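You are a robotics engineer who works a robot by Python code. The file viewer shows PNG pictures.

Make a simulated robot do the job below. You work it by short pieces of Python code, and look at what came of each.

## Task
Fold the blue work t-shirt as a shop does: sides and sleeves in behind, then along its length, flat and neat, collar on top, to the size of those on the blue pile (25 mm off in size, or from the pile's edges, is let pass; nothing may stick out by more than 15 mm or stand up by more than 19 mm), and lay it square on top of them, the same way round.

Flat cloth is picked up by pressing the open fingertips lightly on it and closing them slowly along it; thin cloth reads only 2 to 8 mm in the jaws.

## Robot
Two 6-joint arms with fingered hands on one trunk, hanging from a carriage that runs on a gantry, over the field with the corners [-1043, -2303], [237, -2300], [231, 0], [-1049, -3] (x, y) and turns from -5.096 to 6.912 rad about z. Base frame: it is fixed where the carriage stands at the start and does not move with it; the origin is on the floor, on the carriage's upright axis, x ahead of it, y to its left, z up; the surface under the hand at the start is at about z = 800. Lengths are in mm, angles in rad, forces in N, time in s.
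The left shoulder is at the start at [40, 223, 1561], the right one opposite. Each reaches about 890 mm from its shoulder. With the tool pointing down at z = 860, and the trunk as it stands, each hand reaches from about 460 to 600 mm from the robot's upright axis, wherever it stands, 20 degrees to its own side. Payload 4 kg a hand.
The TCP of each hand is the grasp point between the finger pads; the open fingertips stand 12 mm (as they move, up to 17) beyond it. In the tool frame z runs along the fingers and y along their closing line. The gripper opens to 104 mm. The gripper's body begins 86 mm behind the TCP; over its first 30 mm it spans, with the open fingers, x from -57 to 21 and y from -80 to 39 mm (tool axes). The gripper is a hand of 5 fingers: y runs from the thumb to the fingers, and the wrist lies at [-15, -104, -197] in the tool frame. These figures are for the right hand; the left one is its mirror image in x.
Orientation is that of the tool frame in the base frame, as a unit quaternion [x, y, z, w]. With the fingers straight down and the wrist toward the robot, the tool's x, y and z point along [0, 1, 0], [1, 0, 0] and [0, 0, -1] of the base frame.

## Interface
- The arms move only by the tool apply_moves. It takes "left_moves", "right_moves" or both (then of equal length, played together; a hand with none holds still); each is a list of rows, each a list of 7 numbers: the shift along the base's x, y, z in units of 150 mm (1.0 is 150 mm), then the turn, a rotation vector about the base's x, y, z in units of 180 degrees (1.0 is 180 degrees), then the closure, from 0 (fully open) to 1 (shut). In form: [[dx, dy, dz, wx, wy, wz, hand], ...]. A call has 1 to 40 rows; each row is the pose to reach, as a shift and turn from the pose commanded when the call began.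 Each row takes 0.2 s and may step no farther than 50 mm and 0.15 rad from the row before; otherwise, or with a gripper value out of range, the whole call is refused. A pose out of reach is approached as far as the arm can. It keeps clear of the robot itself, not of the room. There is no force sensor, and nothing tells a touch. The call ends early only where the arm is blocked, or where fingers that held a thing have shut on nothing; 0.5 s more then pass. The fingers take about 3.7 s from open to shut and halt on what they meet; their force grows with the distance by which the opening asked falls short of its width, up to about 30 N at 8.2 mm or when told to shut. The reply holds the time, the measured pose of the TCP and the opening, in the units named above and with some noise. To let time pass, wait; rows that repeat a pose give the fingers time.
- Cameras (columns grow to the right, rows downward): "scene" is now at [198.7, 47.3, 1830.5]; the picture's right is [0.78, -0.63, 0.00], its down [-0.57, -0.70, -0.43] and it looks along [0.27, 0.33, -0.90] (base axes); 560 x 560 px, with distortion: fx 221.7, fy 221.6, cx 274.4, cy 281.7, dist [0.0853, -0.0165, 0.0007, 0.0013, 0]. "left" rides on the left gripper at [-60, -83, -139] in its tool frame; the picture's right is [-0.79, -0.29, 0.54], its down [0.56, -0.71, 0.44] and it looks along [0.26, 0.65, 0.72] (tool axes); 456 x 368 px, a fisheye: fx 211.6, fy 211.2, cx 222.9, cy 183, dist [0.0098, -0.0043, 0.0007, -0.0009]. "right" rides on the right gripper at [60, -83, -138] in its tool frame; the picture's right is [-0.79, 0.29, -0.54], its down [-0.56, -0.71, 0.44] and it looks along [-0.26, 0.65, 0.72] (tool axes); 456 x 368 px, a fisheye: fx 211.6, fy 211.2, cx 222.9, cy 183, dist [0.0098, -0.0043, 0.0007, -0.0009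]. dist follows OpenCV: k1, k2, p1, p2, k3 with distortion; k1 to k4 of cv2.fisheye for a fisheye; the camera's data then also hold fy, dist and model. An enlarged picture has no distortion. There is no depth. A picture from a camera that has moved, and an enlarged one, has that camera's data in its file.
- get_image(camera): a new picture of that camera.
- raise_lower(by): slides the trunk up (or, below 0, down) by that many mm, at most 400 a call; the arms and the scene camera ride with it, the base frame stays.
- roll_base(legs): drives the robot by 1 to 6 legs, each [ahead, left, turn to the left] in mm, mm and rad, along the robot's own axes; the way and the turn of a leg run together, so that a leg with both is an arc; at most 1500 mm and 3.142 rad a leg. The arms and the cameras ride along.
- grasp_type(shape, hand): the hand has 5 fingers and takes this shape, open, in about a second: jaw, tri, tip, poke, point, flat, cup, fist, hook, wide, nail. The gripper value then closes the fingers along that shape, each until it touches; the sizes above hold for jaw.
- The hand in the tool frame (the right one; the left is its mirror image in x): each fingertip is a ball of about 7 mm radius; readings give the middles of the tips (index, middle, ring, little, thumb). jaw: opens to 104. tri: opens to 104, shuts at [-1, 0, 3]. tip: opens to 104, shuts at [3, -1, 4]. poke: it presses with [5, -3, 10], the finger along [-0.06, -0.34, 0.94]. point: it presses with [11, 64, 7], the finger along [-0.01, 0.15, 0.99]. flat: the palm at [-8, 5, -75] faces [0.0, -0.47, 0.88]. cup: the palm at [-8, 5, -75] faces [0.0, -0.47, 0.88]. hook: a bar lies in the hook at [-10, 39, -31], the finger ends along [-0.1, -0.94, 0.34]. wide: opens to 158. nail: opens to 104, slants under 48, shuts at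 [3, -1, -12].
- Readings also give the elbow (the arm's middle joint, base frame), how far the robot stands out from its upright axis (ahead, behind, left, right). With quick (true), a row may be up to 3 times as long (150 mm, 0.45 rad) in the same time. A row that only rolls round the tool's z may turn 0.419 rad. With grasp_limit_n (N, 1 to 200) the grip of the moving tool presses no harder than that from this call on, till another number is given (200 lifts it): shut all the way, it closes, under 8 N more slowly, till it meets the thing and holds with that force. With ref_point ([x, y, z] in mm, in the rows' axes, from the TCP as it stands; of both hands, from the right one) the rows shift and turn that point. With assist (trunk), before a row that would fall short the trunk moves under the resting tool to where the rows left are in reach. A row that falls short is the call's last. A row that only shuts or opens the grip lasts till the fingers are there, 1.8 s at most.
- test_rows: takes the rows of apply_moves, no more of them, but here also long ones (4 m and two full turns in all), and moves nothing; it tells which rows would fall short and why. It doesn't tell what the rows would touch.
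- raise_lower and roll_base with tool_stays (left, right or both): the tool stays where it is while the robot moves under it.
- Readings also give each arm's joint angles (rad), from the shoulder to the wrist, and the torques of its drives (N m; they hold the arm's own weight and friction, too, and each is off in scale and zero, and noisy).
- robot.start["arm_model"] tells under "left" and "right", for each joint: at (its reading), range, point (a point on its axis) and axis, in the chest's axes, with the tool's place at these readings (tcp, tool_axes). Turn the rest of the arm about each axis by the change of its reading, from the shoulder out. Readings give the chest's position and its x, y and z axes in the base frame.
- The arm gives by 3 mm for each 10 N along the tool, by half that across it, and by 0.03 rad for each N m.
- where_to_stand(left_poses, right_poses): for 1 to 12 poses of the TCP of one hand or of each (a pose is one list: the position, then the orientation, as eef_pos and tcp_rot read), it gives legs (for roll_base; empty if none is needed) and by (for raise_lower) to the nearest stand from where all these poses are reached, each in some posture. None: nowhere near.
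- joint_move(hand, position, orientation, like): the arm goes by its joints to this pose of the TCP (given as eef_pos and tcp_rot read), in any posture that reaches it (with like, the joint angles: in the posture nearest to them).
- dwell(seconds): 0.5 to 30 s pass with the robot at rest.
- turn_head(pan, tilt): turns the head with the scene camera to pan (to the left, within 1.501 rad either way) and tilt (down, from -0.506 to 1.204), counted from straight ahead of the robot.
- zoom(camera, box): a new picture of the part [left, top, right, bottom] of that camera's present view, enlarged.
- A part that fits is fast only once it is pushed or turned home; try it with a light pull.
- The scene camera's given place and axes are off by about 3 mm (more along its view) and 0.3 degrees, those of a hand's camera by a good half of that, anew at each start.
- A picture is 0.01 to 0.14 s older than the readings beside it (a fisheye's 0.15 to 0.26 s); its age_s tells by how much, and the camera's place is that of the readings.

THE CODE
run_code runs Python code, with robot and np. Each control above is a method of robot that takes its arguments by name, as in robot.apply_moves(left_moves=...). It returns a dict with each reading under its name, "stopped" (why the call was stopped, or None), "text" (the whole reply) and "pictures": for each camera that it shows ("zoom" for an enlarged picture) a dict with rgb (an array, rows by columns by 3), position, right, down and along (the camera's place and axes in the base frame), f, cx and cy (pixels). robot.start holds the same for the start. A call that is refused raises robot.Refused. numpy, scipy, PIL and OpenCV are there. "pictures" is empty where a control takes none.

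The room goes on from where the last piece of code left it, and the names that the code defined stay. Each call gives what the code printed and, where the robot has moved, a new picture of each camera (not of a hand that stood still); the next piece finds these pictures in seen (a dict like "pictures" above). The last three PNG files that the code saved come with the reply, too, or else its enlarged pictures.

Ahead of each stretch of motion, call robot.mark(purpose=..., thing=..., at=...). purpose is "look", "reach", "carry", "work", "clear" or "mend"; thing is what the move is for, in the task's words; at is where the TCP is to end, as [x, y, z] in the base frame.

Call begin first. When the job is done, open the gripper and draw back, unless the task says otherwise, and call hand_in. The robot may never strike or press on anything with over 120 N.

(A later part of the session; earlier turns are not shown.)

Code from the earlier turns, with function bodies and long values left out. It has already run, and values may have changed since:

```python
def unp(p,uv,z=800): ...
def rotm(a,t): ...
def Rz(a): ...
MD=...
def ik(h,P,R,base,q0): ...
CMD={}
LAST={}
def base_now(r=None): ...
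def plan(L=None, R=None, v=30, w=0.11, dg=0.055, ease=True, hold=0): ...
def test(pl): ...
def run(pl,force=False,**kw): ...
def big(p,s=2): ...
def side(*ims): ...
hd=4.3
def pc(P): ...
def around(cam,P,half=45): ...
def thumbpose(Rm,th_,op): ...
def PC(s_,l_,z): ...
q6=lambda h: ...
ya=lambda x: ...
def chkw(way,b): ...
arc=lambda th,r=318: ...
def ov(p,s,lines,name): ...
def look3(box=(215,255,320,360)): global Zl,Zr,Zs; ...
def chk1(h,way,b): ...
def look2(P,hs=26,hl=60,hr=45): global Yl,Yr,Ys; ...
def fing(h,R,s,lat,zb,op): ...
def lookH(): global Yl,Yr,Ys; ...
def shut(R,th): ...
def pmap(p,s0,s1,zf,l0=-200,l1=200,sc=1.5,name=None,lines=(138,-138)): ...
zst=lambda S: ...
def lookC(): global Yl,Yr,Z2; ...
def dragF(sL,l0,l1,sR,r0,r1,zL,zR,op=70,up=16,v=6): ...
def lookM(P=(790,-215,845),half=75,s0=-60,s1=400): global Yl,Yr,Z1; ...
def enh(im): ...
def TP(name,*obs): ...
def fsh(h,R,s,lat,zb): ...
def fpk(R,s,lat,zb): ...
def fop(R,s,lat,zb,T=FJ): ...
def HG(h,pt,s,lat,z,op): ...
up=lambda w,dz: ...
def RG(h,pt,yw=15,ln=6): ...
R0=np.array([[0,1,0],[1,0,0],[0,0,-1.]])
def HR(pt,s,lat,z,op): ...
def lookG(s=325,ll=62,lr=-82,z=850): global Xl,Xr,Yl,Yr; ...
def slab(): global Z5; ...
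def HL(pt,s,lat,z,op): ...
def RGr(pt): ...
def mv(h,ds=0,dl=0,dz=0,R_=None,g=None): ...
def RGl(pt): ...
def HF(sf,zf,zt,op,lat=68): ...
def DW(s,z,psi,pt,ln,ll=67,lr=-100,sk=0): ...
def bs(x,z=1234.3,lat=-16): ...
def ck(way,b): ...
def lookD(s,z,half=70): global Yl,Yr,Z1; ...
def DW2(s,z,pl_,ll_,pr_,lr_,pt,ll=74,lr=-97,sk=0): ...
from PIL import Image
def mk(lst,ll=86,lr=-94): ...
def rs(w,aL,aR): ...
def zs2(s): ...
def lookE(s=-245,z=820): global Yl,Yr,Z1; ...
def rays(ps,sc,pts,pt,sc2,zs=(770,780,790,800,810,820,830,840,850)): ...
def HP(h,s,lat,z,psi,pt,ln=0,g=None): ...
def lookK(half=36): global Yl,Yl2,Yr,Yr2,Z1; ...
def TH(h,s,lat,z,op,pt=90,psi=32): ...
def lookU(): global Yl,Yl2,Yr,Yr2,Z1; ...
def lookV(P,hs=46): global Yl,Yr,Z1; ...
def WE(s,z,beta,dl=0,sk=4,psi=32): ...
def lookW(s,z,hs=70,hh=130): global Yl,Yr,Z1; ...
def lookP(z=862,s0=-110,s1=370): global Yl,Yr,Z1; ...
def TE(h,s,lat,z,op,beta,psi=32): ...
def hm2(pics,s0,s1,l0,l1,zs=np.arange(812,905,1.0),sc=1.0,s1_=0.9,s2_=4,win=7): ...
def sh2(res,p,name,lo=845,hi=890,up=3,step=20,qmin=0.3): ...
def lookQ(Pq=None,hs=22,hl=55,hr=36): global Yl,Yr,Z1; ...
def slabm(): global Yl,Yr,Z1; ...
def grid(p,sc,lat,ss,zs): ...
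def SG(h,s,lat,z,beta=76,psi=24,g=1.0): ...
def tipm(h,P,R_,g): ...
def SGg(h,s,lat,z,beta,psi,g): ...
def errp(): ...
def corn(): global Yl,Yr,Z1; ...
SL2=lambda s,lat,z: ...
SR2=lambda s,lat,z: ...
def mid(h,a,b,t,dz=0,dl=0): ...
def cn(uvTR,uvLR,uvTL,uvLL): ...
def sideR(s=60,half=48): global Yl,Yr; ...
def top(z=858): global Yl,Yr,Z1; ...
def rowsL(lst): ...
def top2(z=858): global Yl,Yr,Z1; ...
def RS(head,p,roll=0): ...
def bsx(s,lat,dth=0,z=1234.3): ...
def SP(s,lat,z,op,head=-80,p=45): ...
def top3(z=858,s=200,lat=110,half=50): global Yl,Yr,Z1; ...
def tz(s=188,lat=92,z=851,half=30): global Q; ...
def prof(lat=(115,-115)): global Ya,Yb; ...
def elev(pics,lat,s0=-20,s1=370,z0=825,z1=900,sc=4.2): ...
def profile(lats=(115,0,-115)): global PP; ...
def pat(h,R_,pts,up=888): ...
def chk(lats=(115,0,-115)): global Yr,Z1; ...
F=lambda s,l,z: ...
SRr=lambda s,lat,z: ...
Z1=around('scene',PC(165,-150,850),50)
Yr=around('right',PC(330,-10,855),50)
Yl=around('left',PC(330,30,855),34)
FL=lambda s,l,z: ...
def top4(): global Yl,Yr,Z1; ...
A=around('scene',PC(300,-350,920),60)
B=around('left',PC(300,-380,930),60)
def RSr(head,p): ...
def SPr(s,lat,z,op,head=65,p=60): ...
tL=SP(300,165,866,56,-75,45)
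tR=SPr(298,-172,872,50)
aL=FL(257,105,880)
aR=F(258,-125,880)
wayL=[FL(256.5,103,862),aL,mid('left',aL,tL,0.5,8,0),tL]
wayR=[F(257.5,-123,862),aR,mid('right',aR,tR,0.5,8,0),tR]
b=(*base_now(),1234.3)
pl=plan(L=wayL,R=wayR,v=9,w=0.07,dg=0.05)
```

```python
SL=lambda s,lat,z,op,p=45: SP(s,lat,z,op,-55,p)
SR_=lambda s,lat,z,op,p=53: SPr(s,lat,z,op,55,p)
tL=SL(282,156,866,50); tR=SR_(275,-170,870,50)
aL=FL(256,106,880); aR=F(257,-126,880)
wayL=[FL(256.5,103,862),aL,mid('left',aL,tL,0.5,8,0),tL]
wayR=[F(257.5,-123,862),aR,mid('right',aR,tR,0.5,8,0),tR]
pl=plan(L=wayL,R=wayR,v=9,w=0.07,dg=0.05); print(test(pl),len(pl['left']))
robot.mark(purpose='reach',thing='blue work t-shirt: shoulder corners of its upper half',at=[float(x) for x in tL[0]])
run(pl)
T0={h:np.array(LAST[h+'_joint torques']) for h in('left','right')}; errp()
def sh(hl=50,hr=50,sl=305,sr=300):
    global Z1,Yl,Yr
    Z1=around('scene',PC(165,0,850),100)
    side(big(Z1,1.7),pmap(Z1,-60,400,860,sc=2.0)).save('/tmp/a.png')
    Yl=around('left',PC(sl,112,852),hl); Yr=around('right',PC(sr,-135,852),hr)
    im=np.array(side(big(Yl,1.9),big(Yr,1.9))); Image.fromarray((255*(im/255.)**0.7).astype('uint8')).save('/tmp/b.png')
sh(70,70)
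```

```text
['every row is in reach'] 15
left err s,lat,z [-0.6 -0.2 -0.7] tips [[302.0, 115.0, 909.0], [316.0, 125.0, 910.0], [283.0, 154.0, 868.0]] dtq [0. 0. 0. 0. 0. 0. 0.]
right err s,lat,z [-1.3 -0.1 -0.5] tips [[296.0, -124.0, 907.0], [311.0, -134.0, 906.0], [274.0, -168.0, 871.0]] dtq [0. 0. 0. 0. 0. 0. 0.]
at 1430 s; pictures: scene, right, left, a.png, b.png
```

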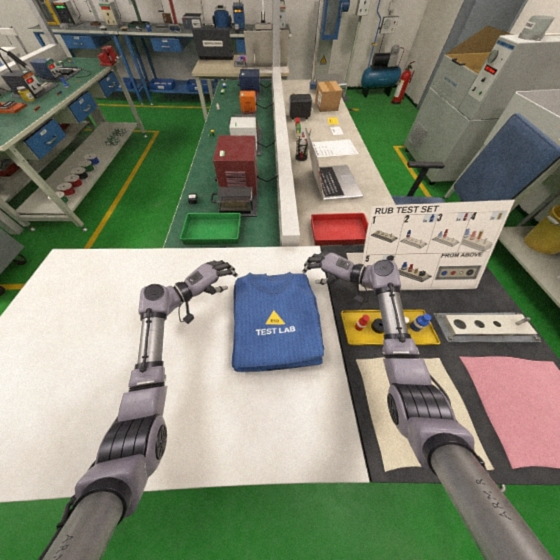

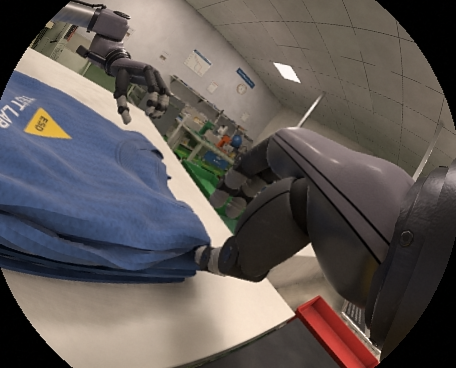

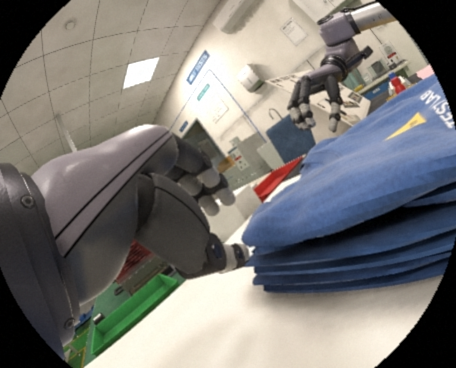

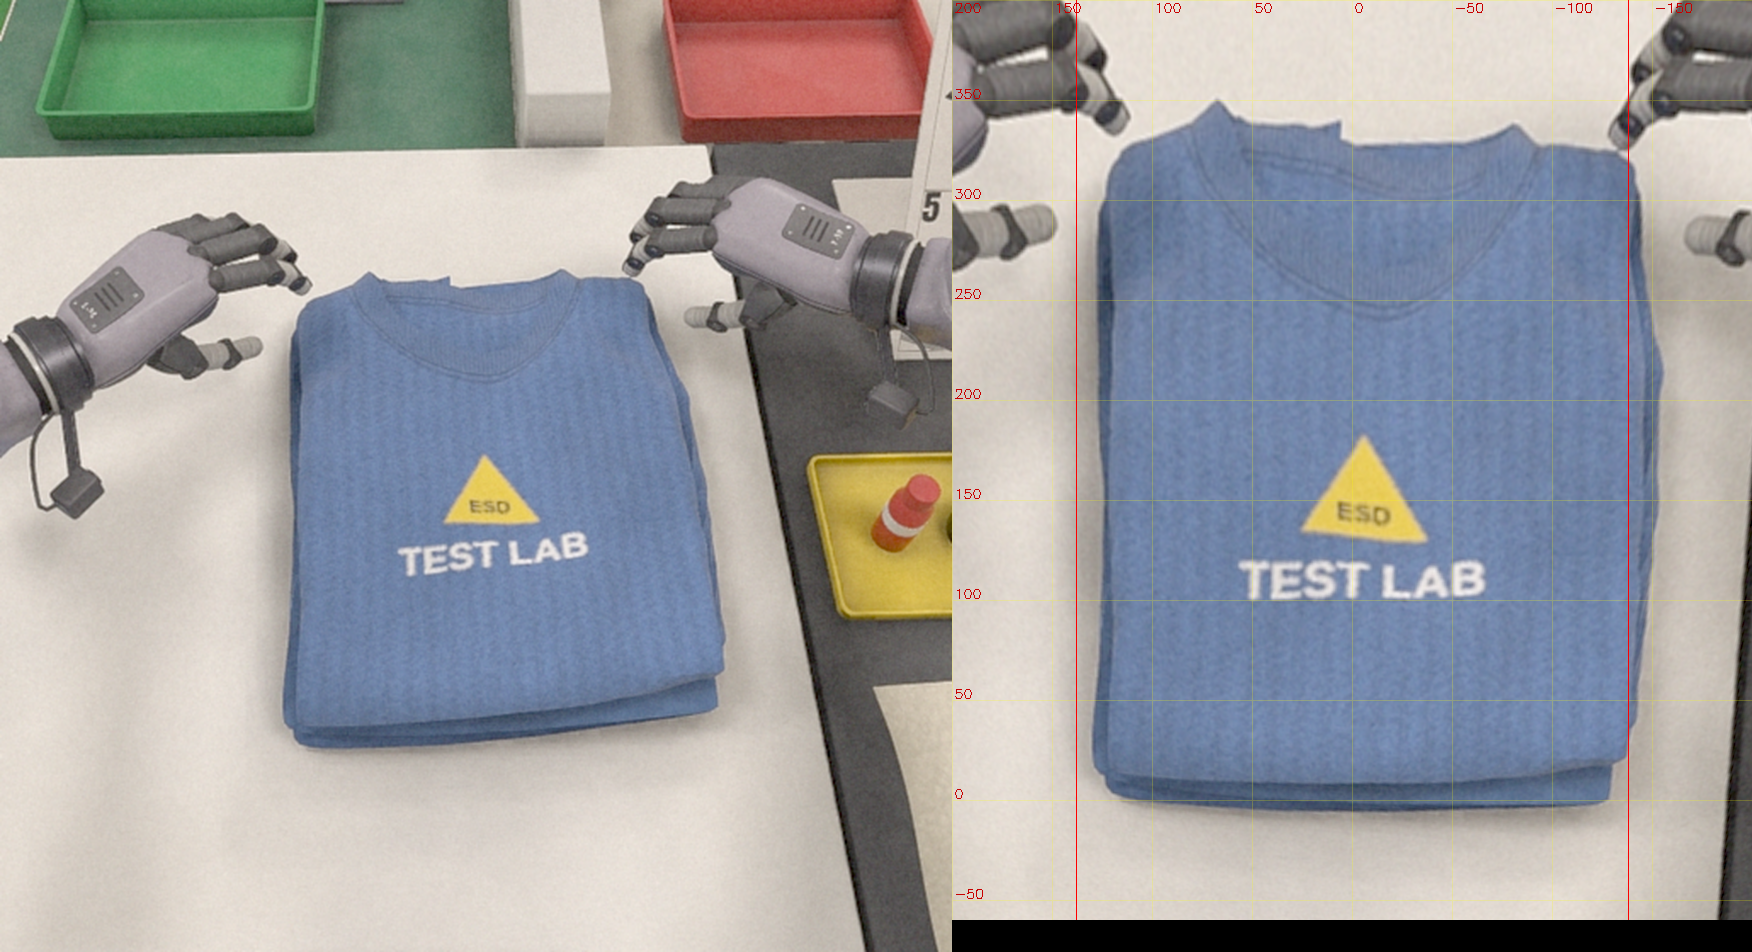

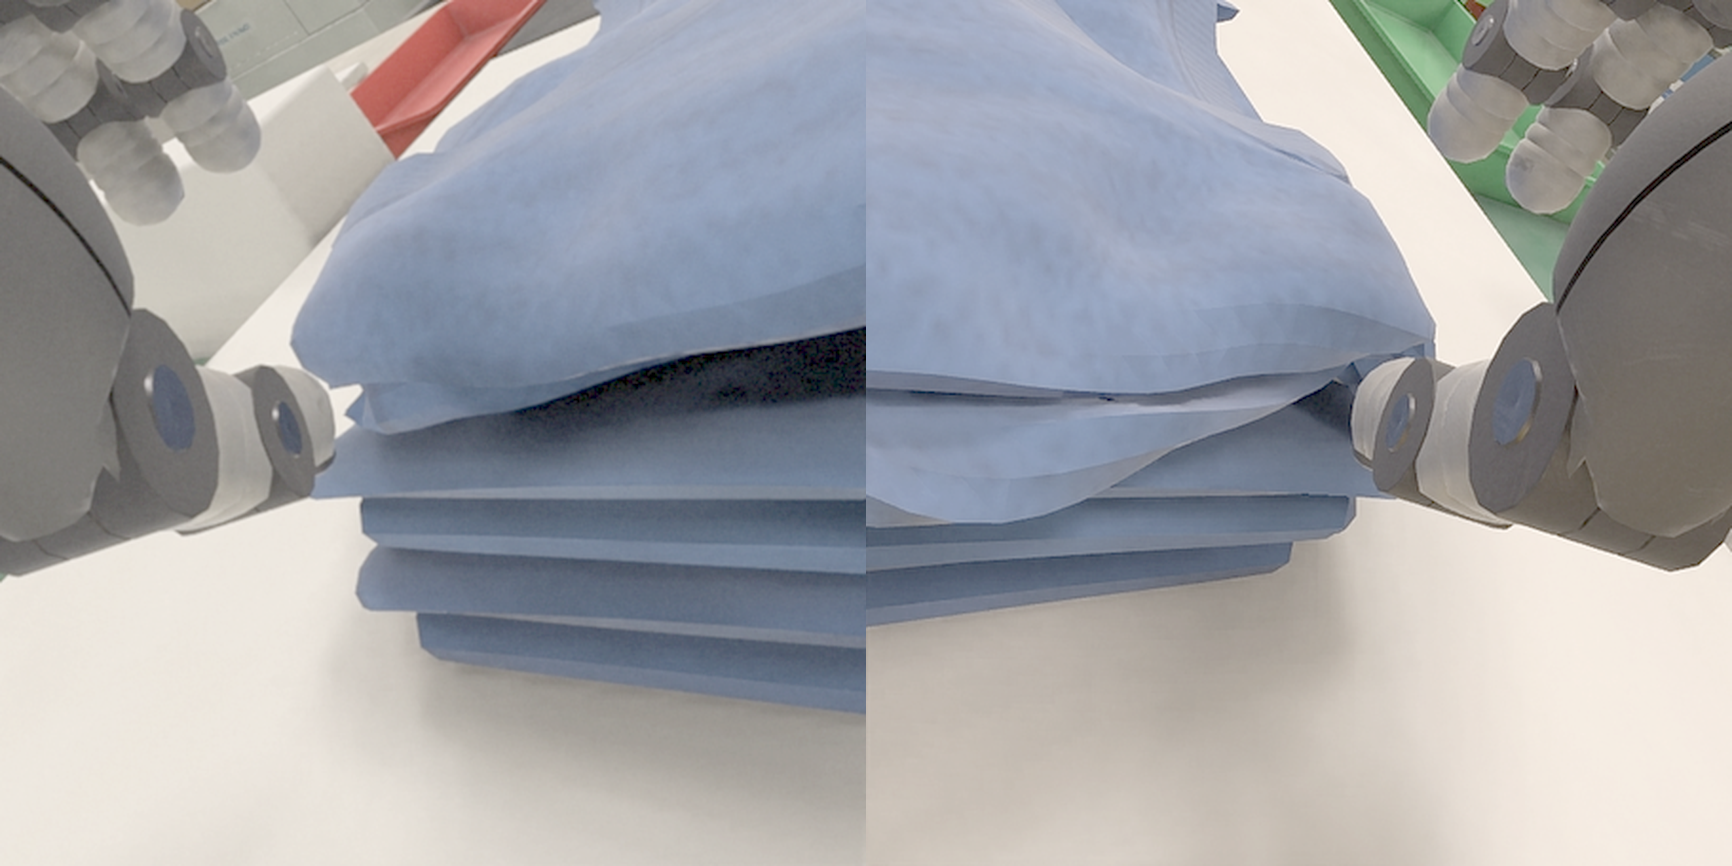

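```python
Yl=around('left',PC(275,115,850),95); Yr=around('right',PC(280,-140,850),85)
print(pc(Yl['position']),pc(Yr['position']))
def gam(im,g=0.65): return Image.fromarray((255*(np.array(im)/255.)**g).astype('uint8'))
gam(grid(Yl,2.6,119,range(200,351,20),(840,850,860,870))).save('/tmp/a.png')
gam(grid(Yr,2.6,-142,range(200,351,20),(840,850,860,870))).save('/tmp/b.png')
Zs=around('scene',PC(270,0,850),62); pmap(Zs,180,390,853,sc=4,l0=-180,l1=170).save('/tmp/c.png')
```

```text
[153.6 232.  930.7] [ 153.1 -238.   952.2]
at 1430 s; pictures: a.png, b.png, c.png
```

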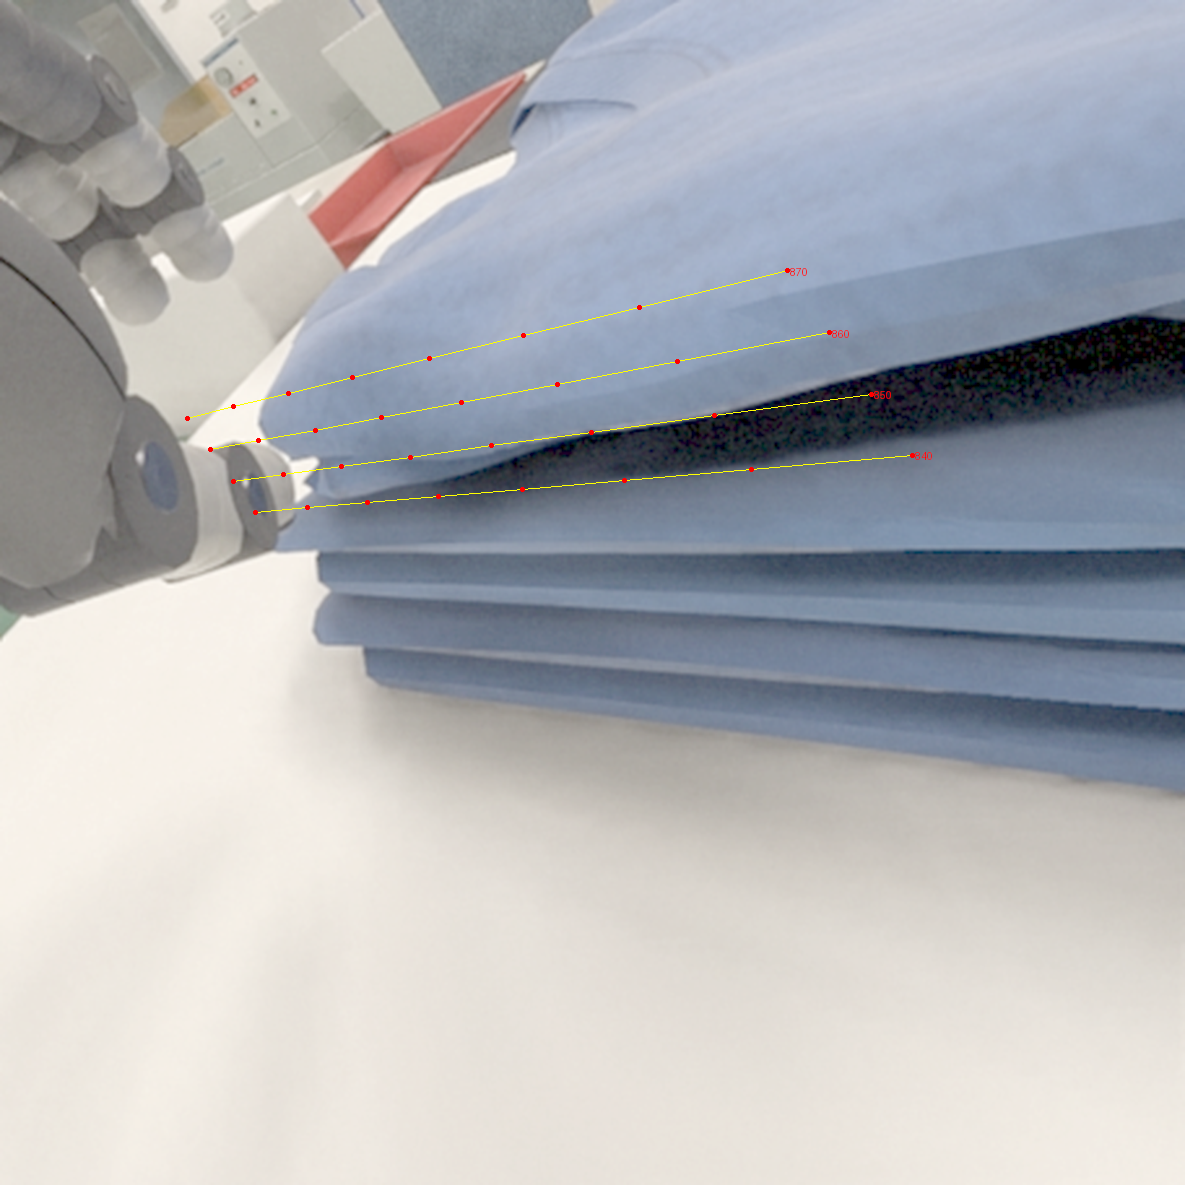

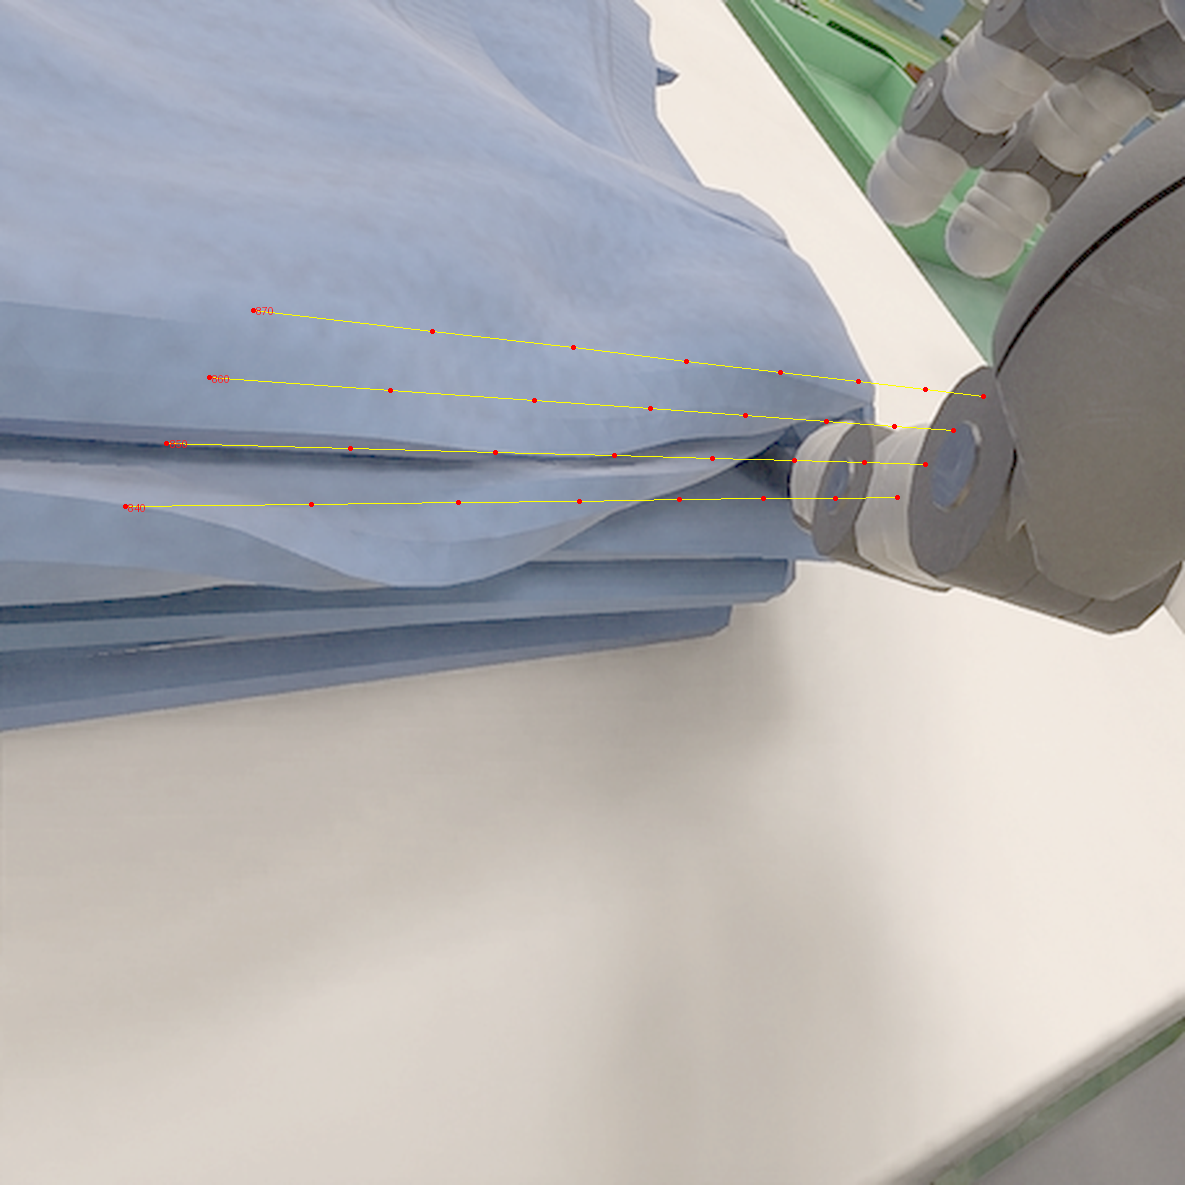

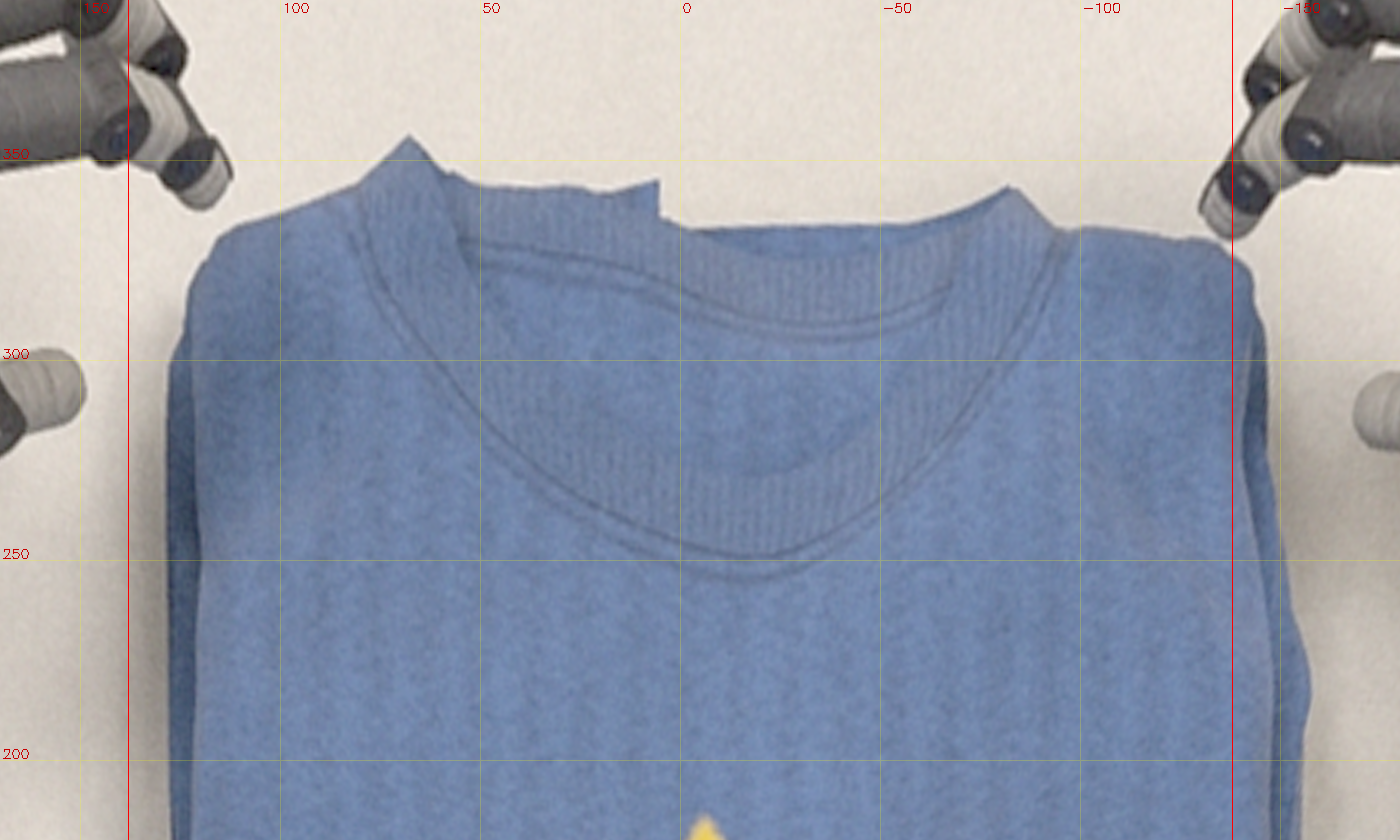

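```python
run(plan(L=[SL(262,146,852,50),SL(246,133,840.5,50)],R=[SR_(288,-163,857,50),SR_(304,-153,846,50)],v=7,hold=1)); errp()
def sh2(sl=270,sr=305,hl=70,hr=60,ll=112,lr=-135):
    global Z1,Yl,Yr
    Z1=around('scene',PC(165,0,850),100)
    side(big(Z1,1.7),pmap(Z1,-60,400,858,sc=2.0)).save('/tmp/a.png')
    Yl=around('left',PC(sl,ll,850),hl); Yr=around('right',PC(sr,lr,852),hr)
    gam(side(big(Yl,1.9),big(Yr,1.9))).save('/tmp/b.png')
sh2(hl=60,hr=50)
```

```text
left err s,lat,z [-0.1  0.8  1.3] tips [[266.0, 92.0, 886.0], [281.0, 102.0, 887.0], [247.0, 134.0, 842.0]] dtq [-3.82 -2.02 -0.13 -2.    0.25 -0.49  0.08]
right err s,lat,z [-1.   0.   0.3] tips [[327.0, -106.0, 884.0], [342.0, -116.0, 884.0], [303.0, -153.0, 846.0]] dtq [ 0.3  -2.23  1.07  0.22  0.06 -0.3   0.11]
at 1433 s; pictures: scene, right, left, a.png, b.png
```

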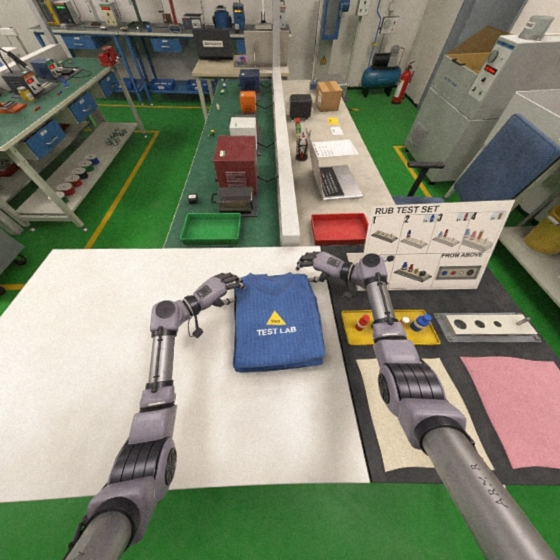

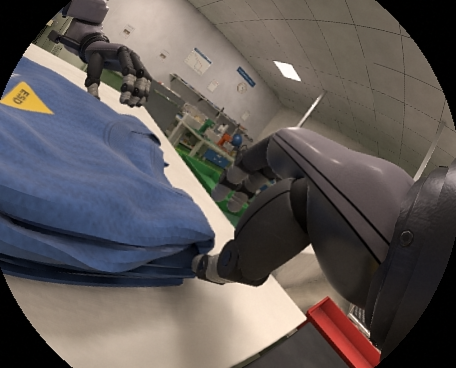

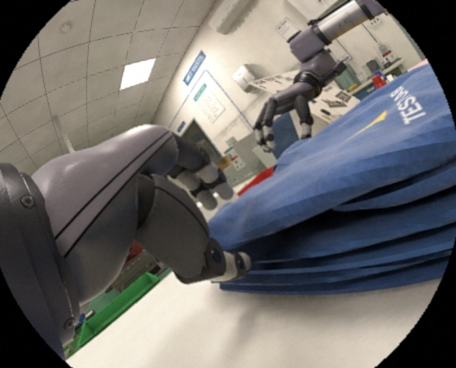

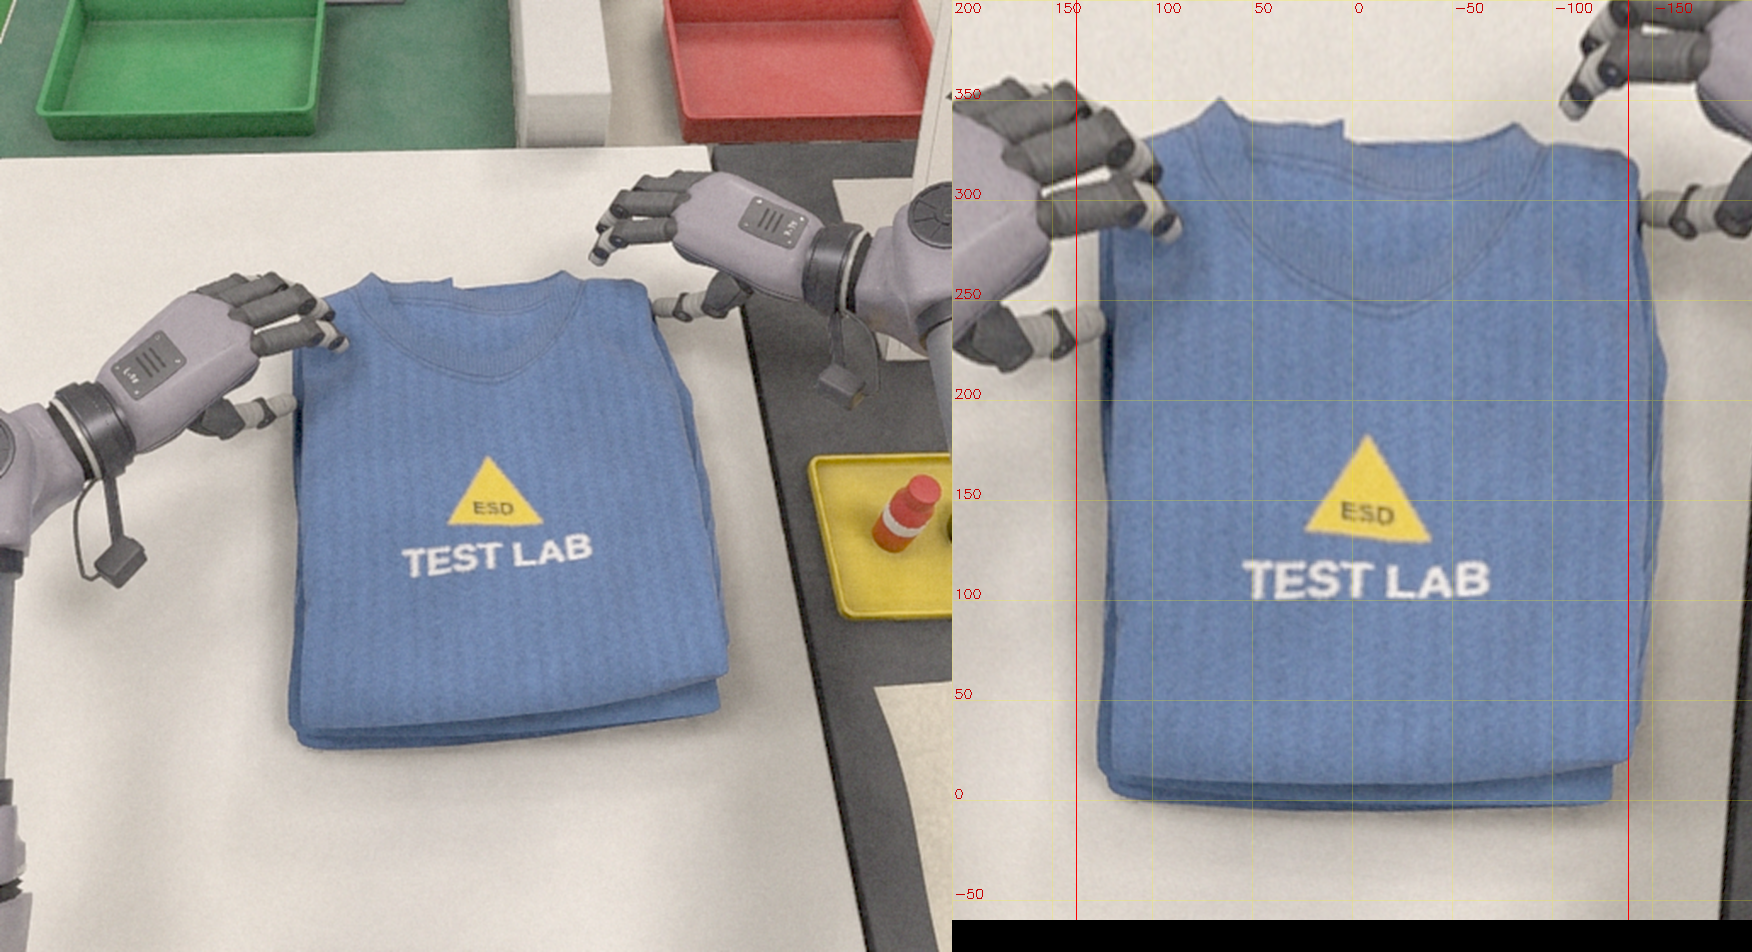

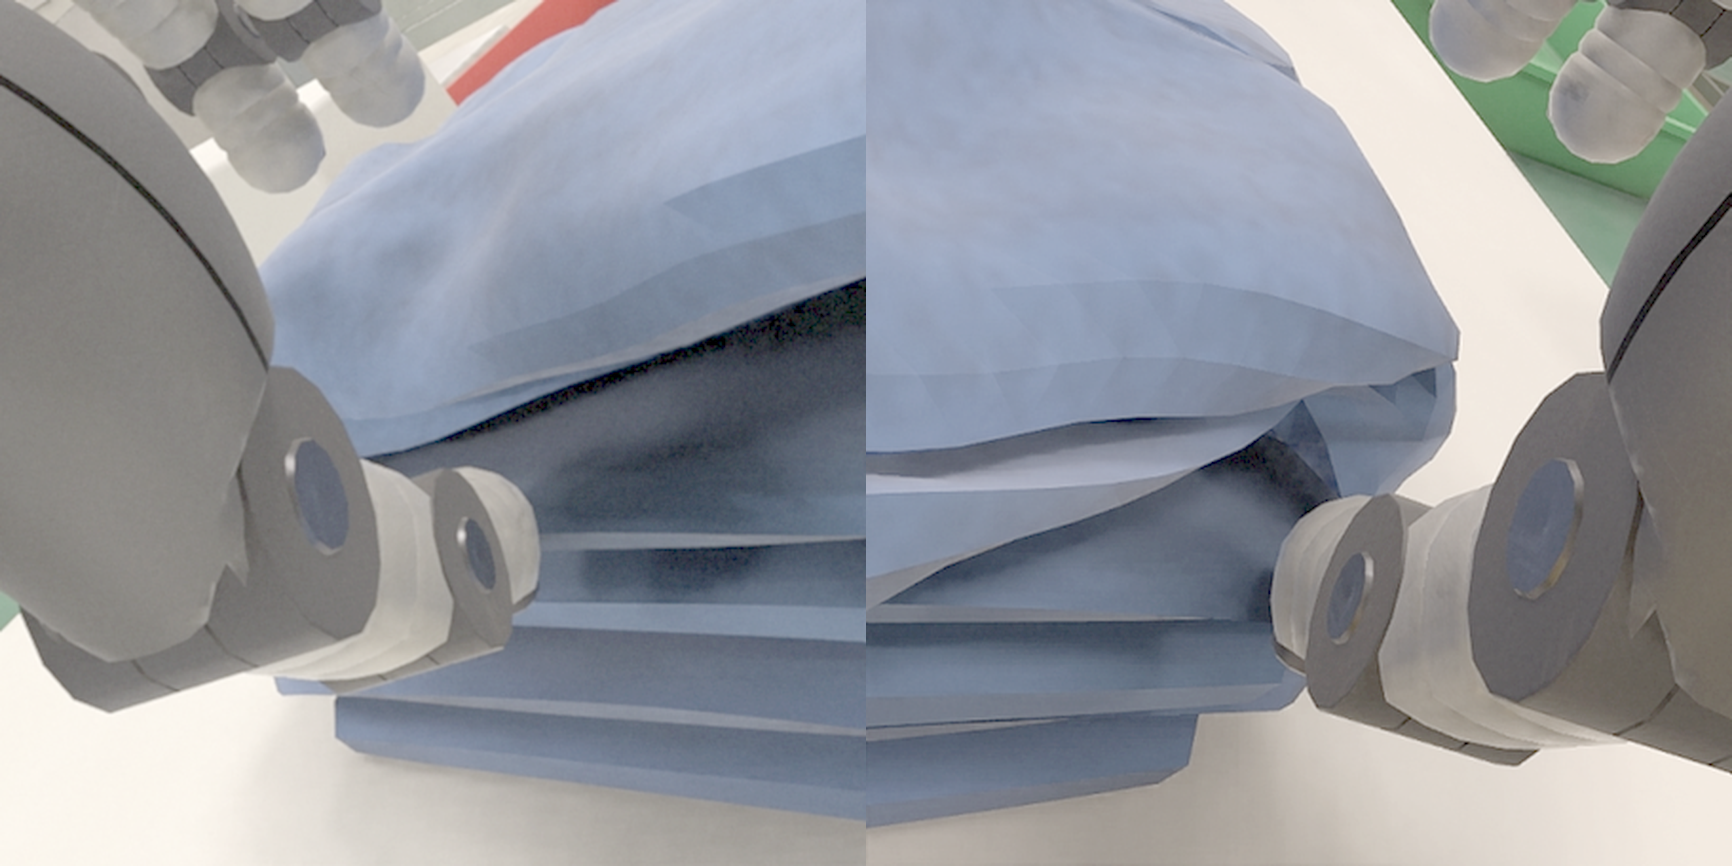

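```python
def ray2(c1,p1,pic,uv):
    a=PC(*c1); da=PC(*p1)-a; da/=np.linalg.norm(da)
    b_=np.array(pic['position']); db=unp(pic,uv,850)-b_; db/=np.linalg.norm(db)
    t=np.linalg.lstsq(np.c_[da,-db],b_-a,rcond=None)[0]; A_=a+t[0]*da; B_=b_+t[1]*db
    return np.round(pc((A_+B_)/2),1),round(float(np.linalg.norm(A_-B_)),1)
print(pc(Yr['position']))
print('apex',ray2((153.1,-238,952.2),(294,-142,858.5),Yr,((1303-866)/1.9,400/1.9)))
print('corner',ray2((153.1,-238,952.2),(307,-142,868),Yr,((1459-866)/1.9,333/1.9)))
for nm,u in(('apex',(1303,400)),('corner',(1459,345)),('wall foot',(1338,495)),('wall out',(1453,430)),('under edge',(1200,470)),('under edge2',(1000,545)),('top edge',(1200,415))):
    print(nm,[np.round(pc(unp(Yr,((u[0]-866)/1.9,u[1]/1.9),z))[:2]).tolist() for z in(840,845,850,855,860,865)])
Q=around('right',PC(312,-132,853),24); gam(big(Q,2.2),0.55).save('/tmp/c.png')
```

```text
[ 182.2 -220.4  928.8]
apex (array([ 323.8, -120.9,  837.4]), 2.3)
corner (array([ 339.5, -121.3,  850.1]), 0.6)
apex [[318.0, -124.0], [310.0, -130.0], [302.0, -135.0], [295.0, -140.0], [287.0, -146.0], [280.0, -151.0]]
corner [[357.0, -111.0], [347.0, -117.0], [338.0, -123.0], [328.0, -130.0], [318.0, -136.0], [308.0, -142.0]]
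wall foot [[314.0, -138.0], [307.0, -143.0], [299.0, -147.0], [292.0, -152.0], [285.0, -157.0], [277.0, -161.0]]
wall out [[343.0, -127.0], [334.0, -132.0], [325.0, -138.0], [316.0, -143.0], [307.0, -148.0], [298.0, -154.0]]
under edge [[296.0, -135.0], [290.0, -140.0], [283.0, -145.0], [277.0, -150.0], [270.0, -154.0], [264.0, -159.0]]
under edge2 [[269.0, -144.0], [264.0, -148.0], [259.0, -153.0], [254.0, -157.0], [250.0, -161.0], [245.0, -166.0]]
top edge [[300.0, -128.0], [294.0, -133.0], [287.0, -138.0], [280.0, -143.0], [274.0, -149.0], [267.0, -154.0]]
at 1433 s; pictures: c.png
```

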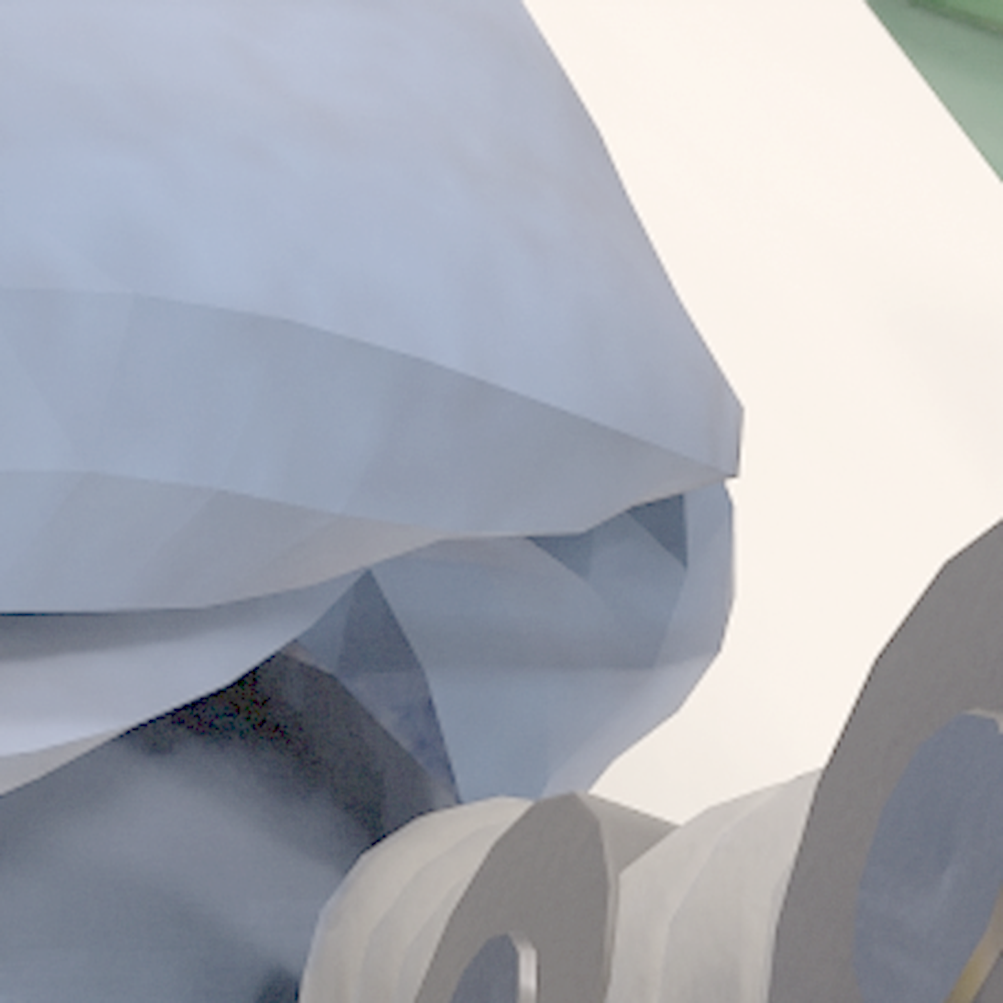

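```python
run(plan(L=[SL(245,133,844,50),SL(243,120,843.5,50),SL(244,106,843.5,50)],R=[SR_(306,-150,846,50),SR_(309,-143,845,50),SR_(312,-135,845,50)],v=3.5,hold=1)); errp(); sh2(sl=255,sr=312,hl=55,hr=40)
```

```text
left err s,lat,z [ 0.1 -0.7  1. ] tips [[264.0, 63.0, 889.0], [279.0, 73.0, 890.0], [244.0, 104.0, 845.0]] dtq [-3.51 -0.72 -0.1  -1.23 -0.65 -0.06 -0.09]
right err s,lat,z [-1.3 -0.1  0.7] tips [[335.0, -88.0, 884.0], [350.0, -98.0, 883.0], [312.0, -134.0, 847.0]] dtq [-0.36 -1.21  0.34 -0.31 -0.73 -0.31 -0.08]
at 1436 s; pictures: scene, right, left, a.png, b.png
```

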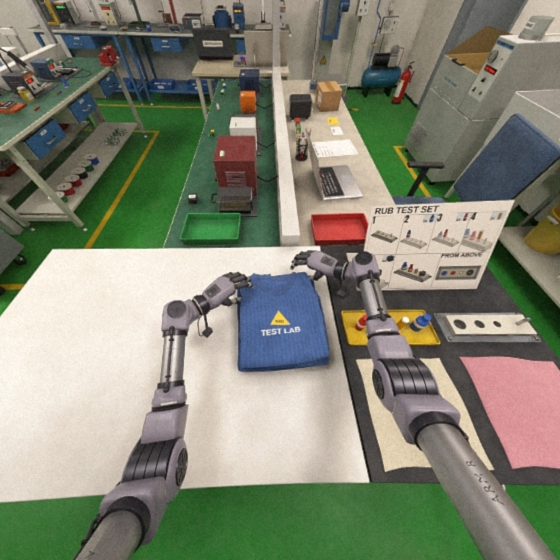

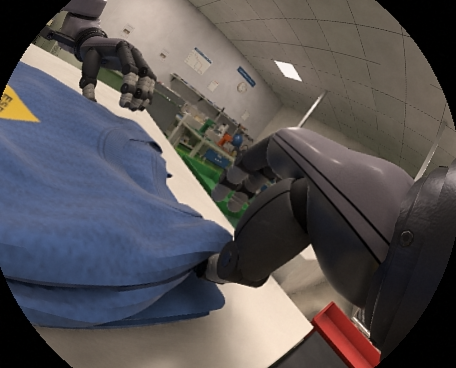

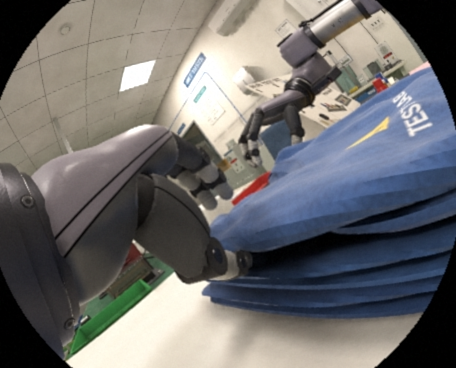

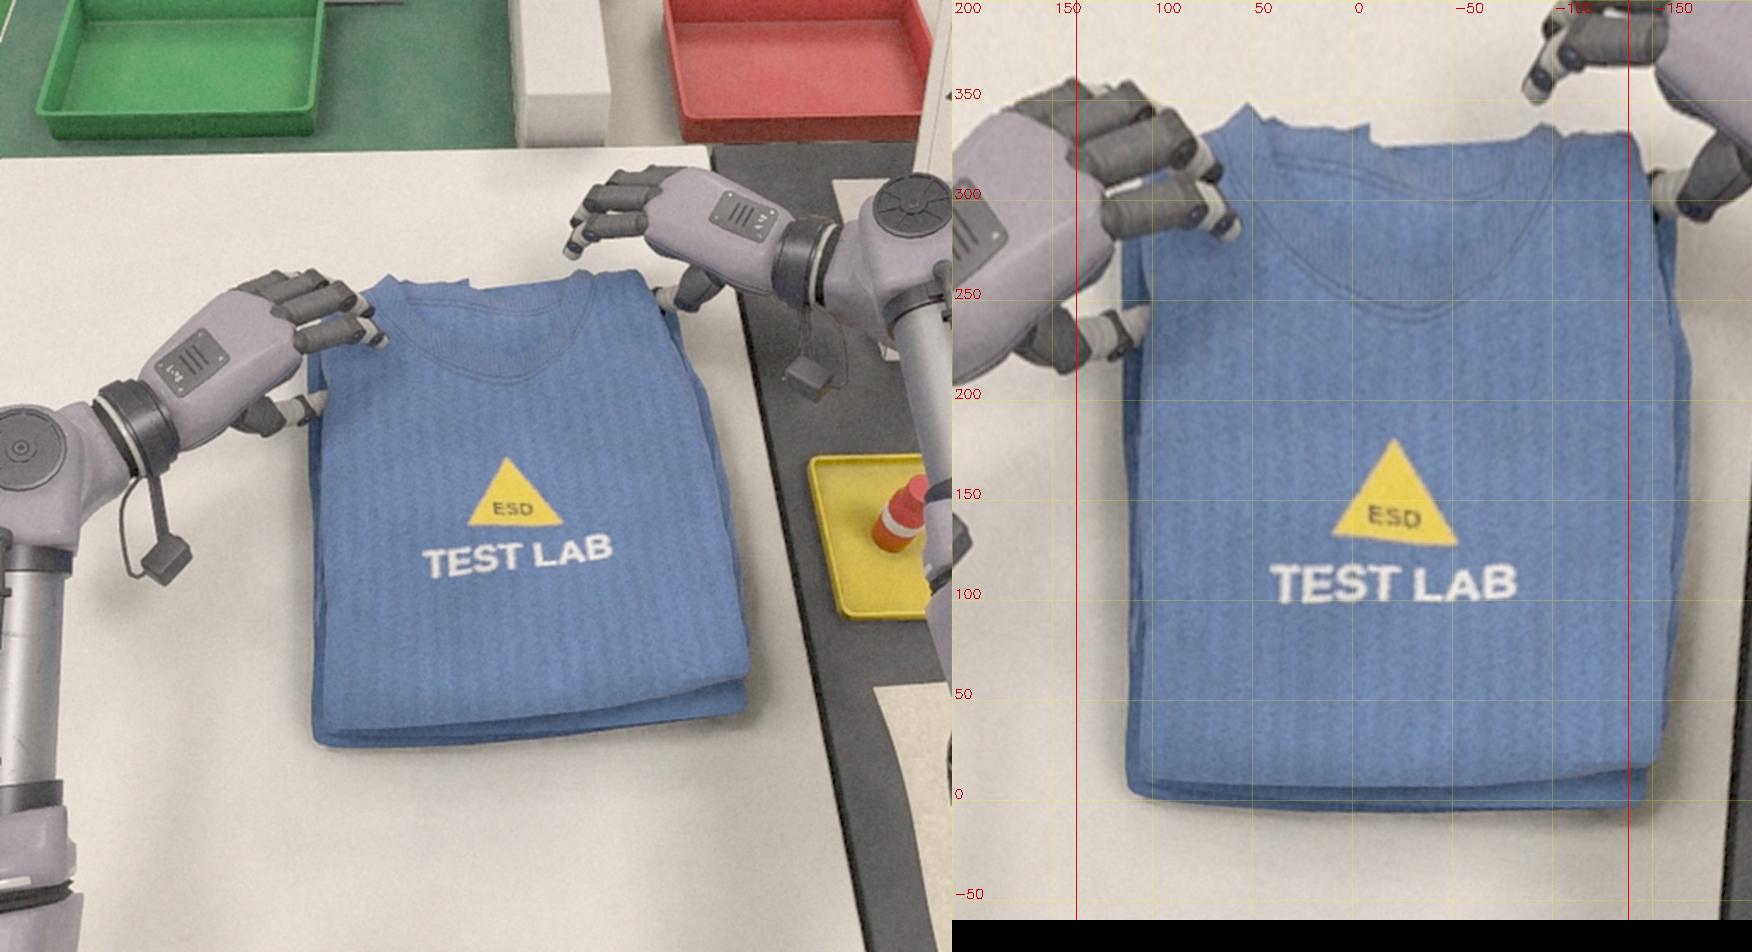

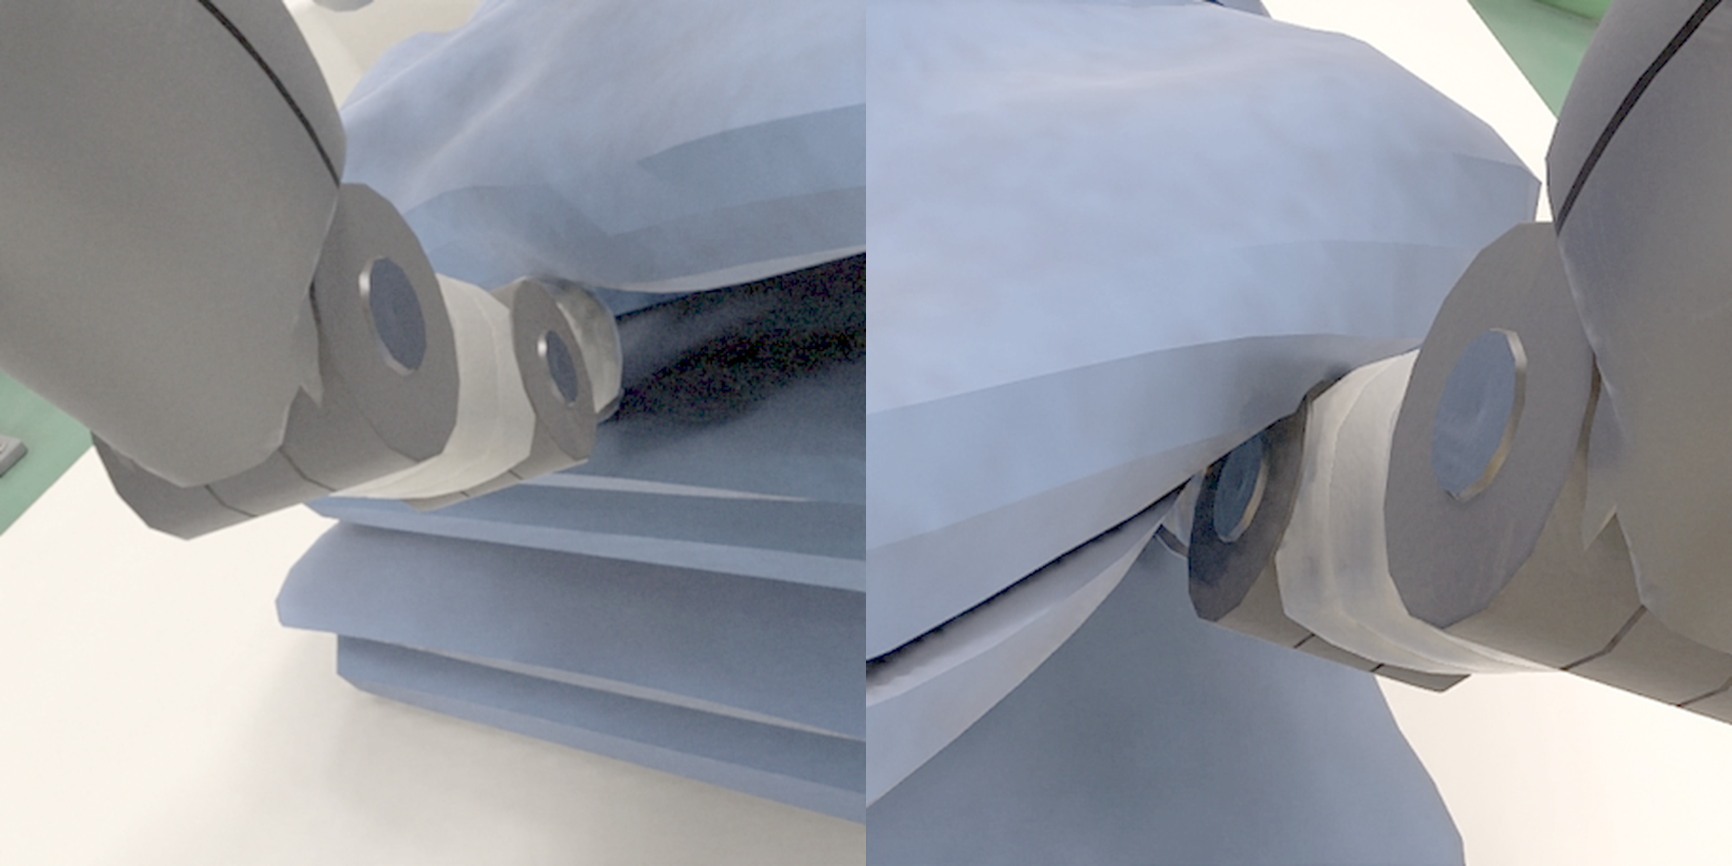

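```python
robot.mark(purpose='reach',thing='blue work t-shirt: side edges of its upper half',at=[float(x) for x in SL(190,92,846,50,54)[0]])
way=[SL(238,116,847,50,48),SL(205,117,847,50,53),SL(188,112,845.5,50,54)]
wr=[SR_(313,-139,846,50),SR_(314,-144,847,50),SR_(314,-145,847,50)]
pl=plan(L=way,R=wr,v=7,w=0.05,hold=1); print(test(pl)); run(pl); errp(); sh2(sl=205,sr=312,hl=55,hr=40,ll=98,lr=-145)
```

```text
['every row is in reach']
left err s,lat,z [ 0.  -0.1  0.9] tips [[212.0, 63.0, 884.0], [227.0, 75.0, 884.0], [188.0, 112.0, 846.0]] dtq [-5.29 -2.55 -0.13 -1.82  0.03 -0.04  0.04]
right err s,lat,z [-1.2  0.1 -0.3] tips [[337.0, -98.0, 885.0], [352.0, -108.0, 884.0], [311.0, -147.0, 845.0]] dtq [ 1.7  -2.26  0.79 -0.59  0.25 -0.33  0.05]
at 1438 s; pictures: scene, right, left, a.png, b.png
```

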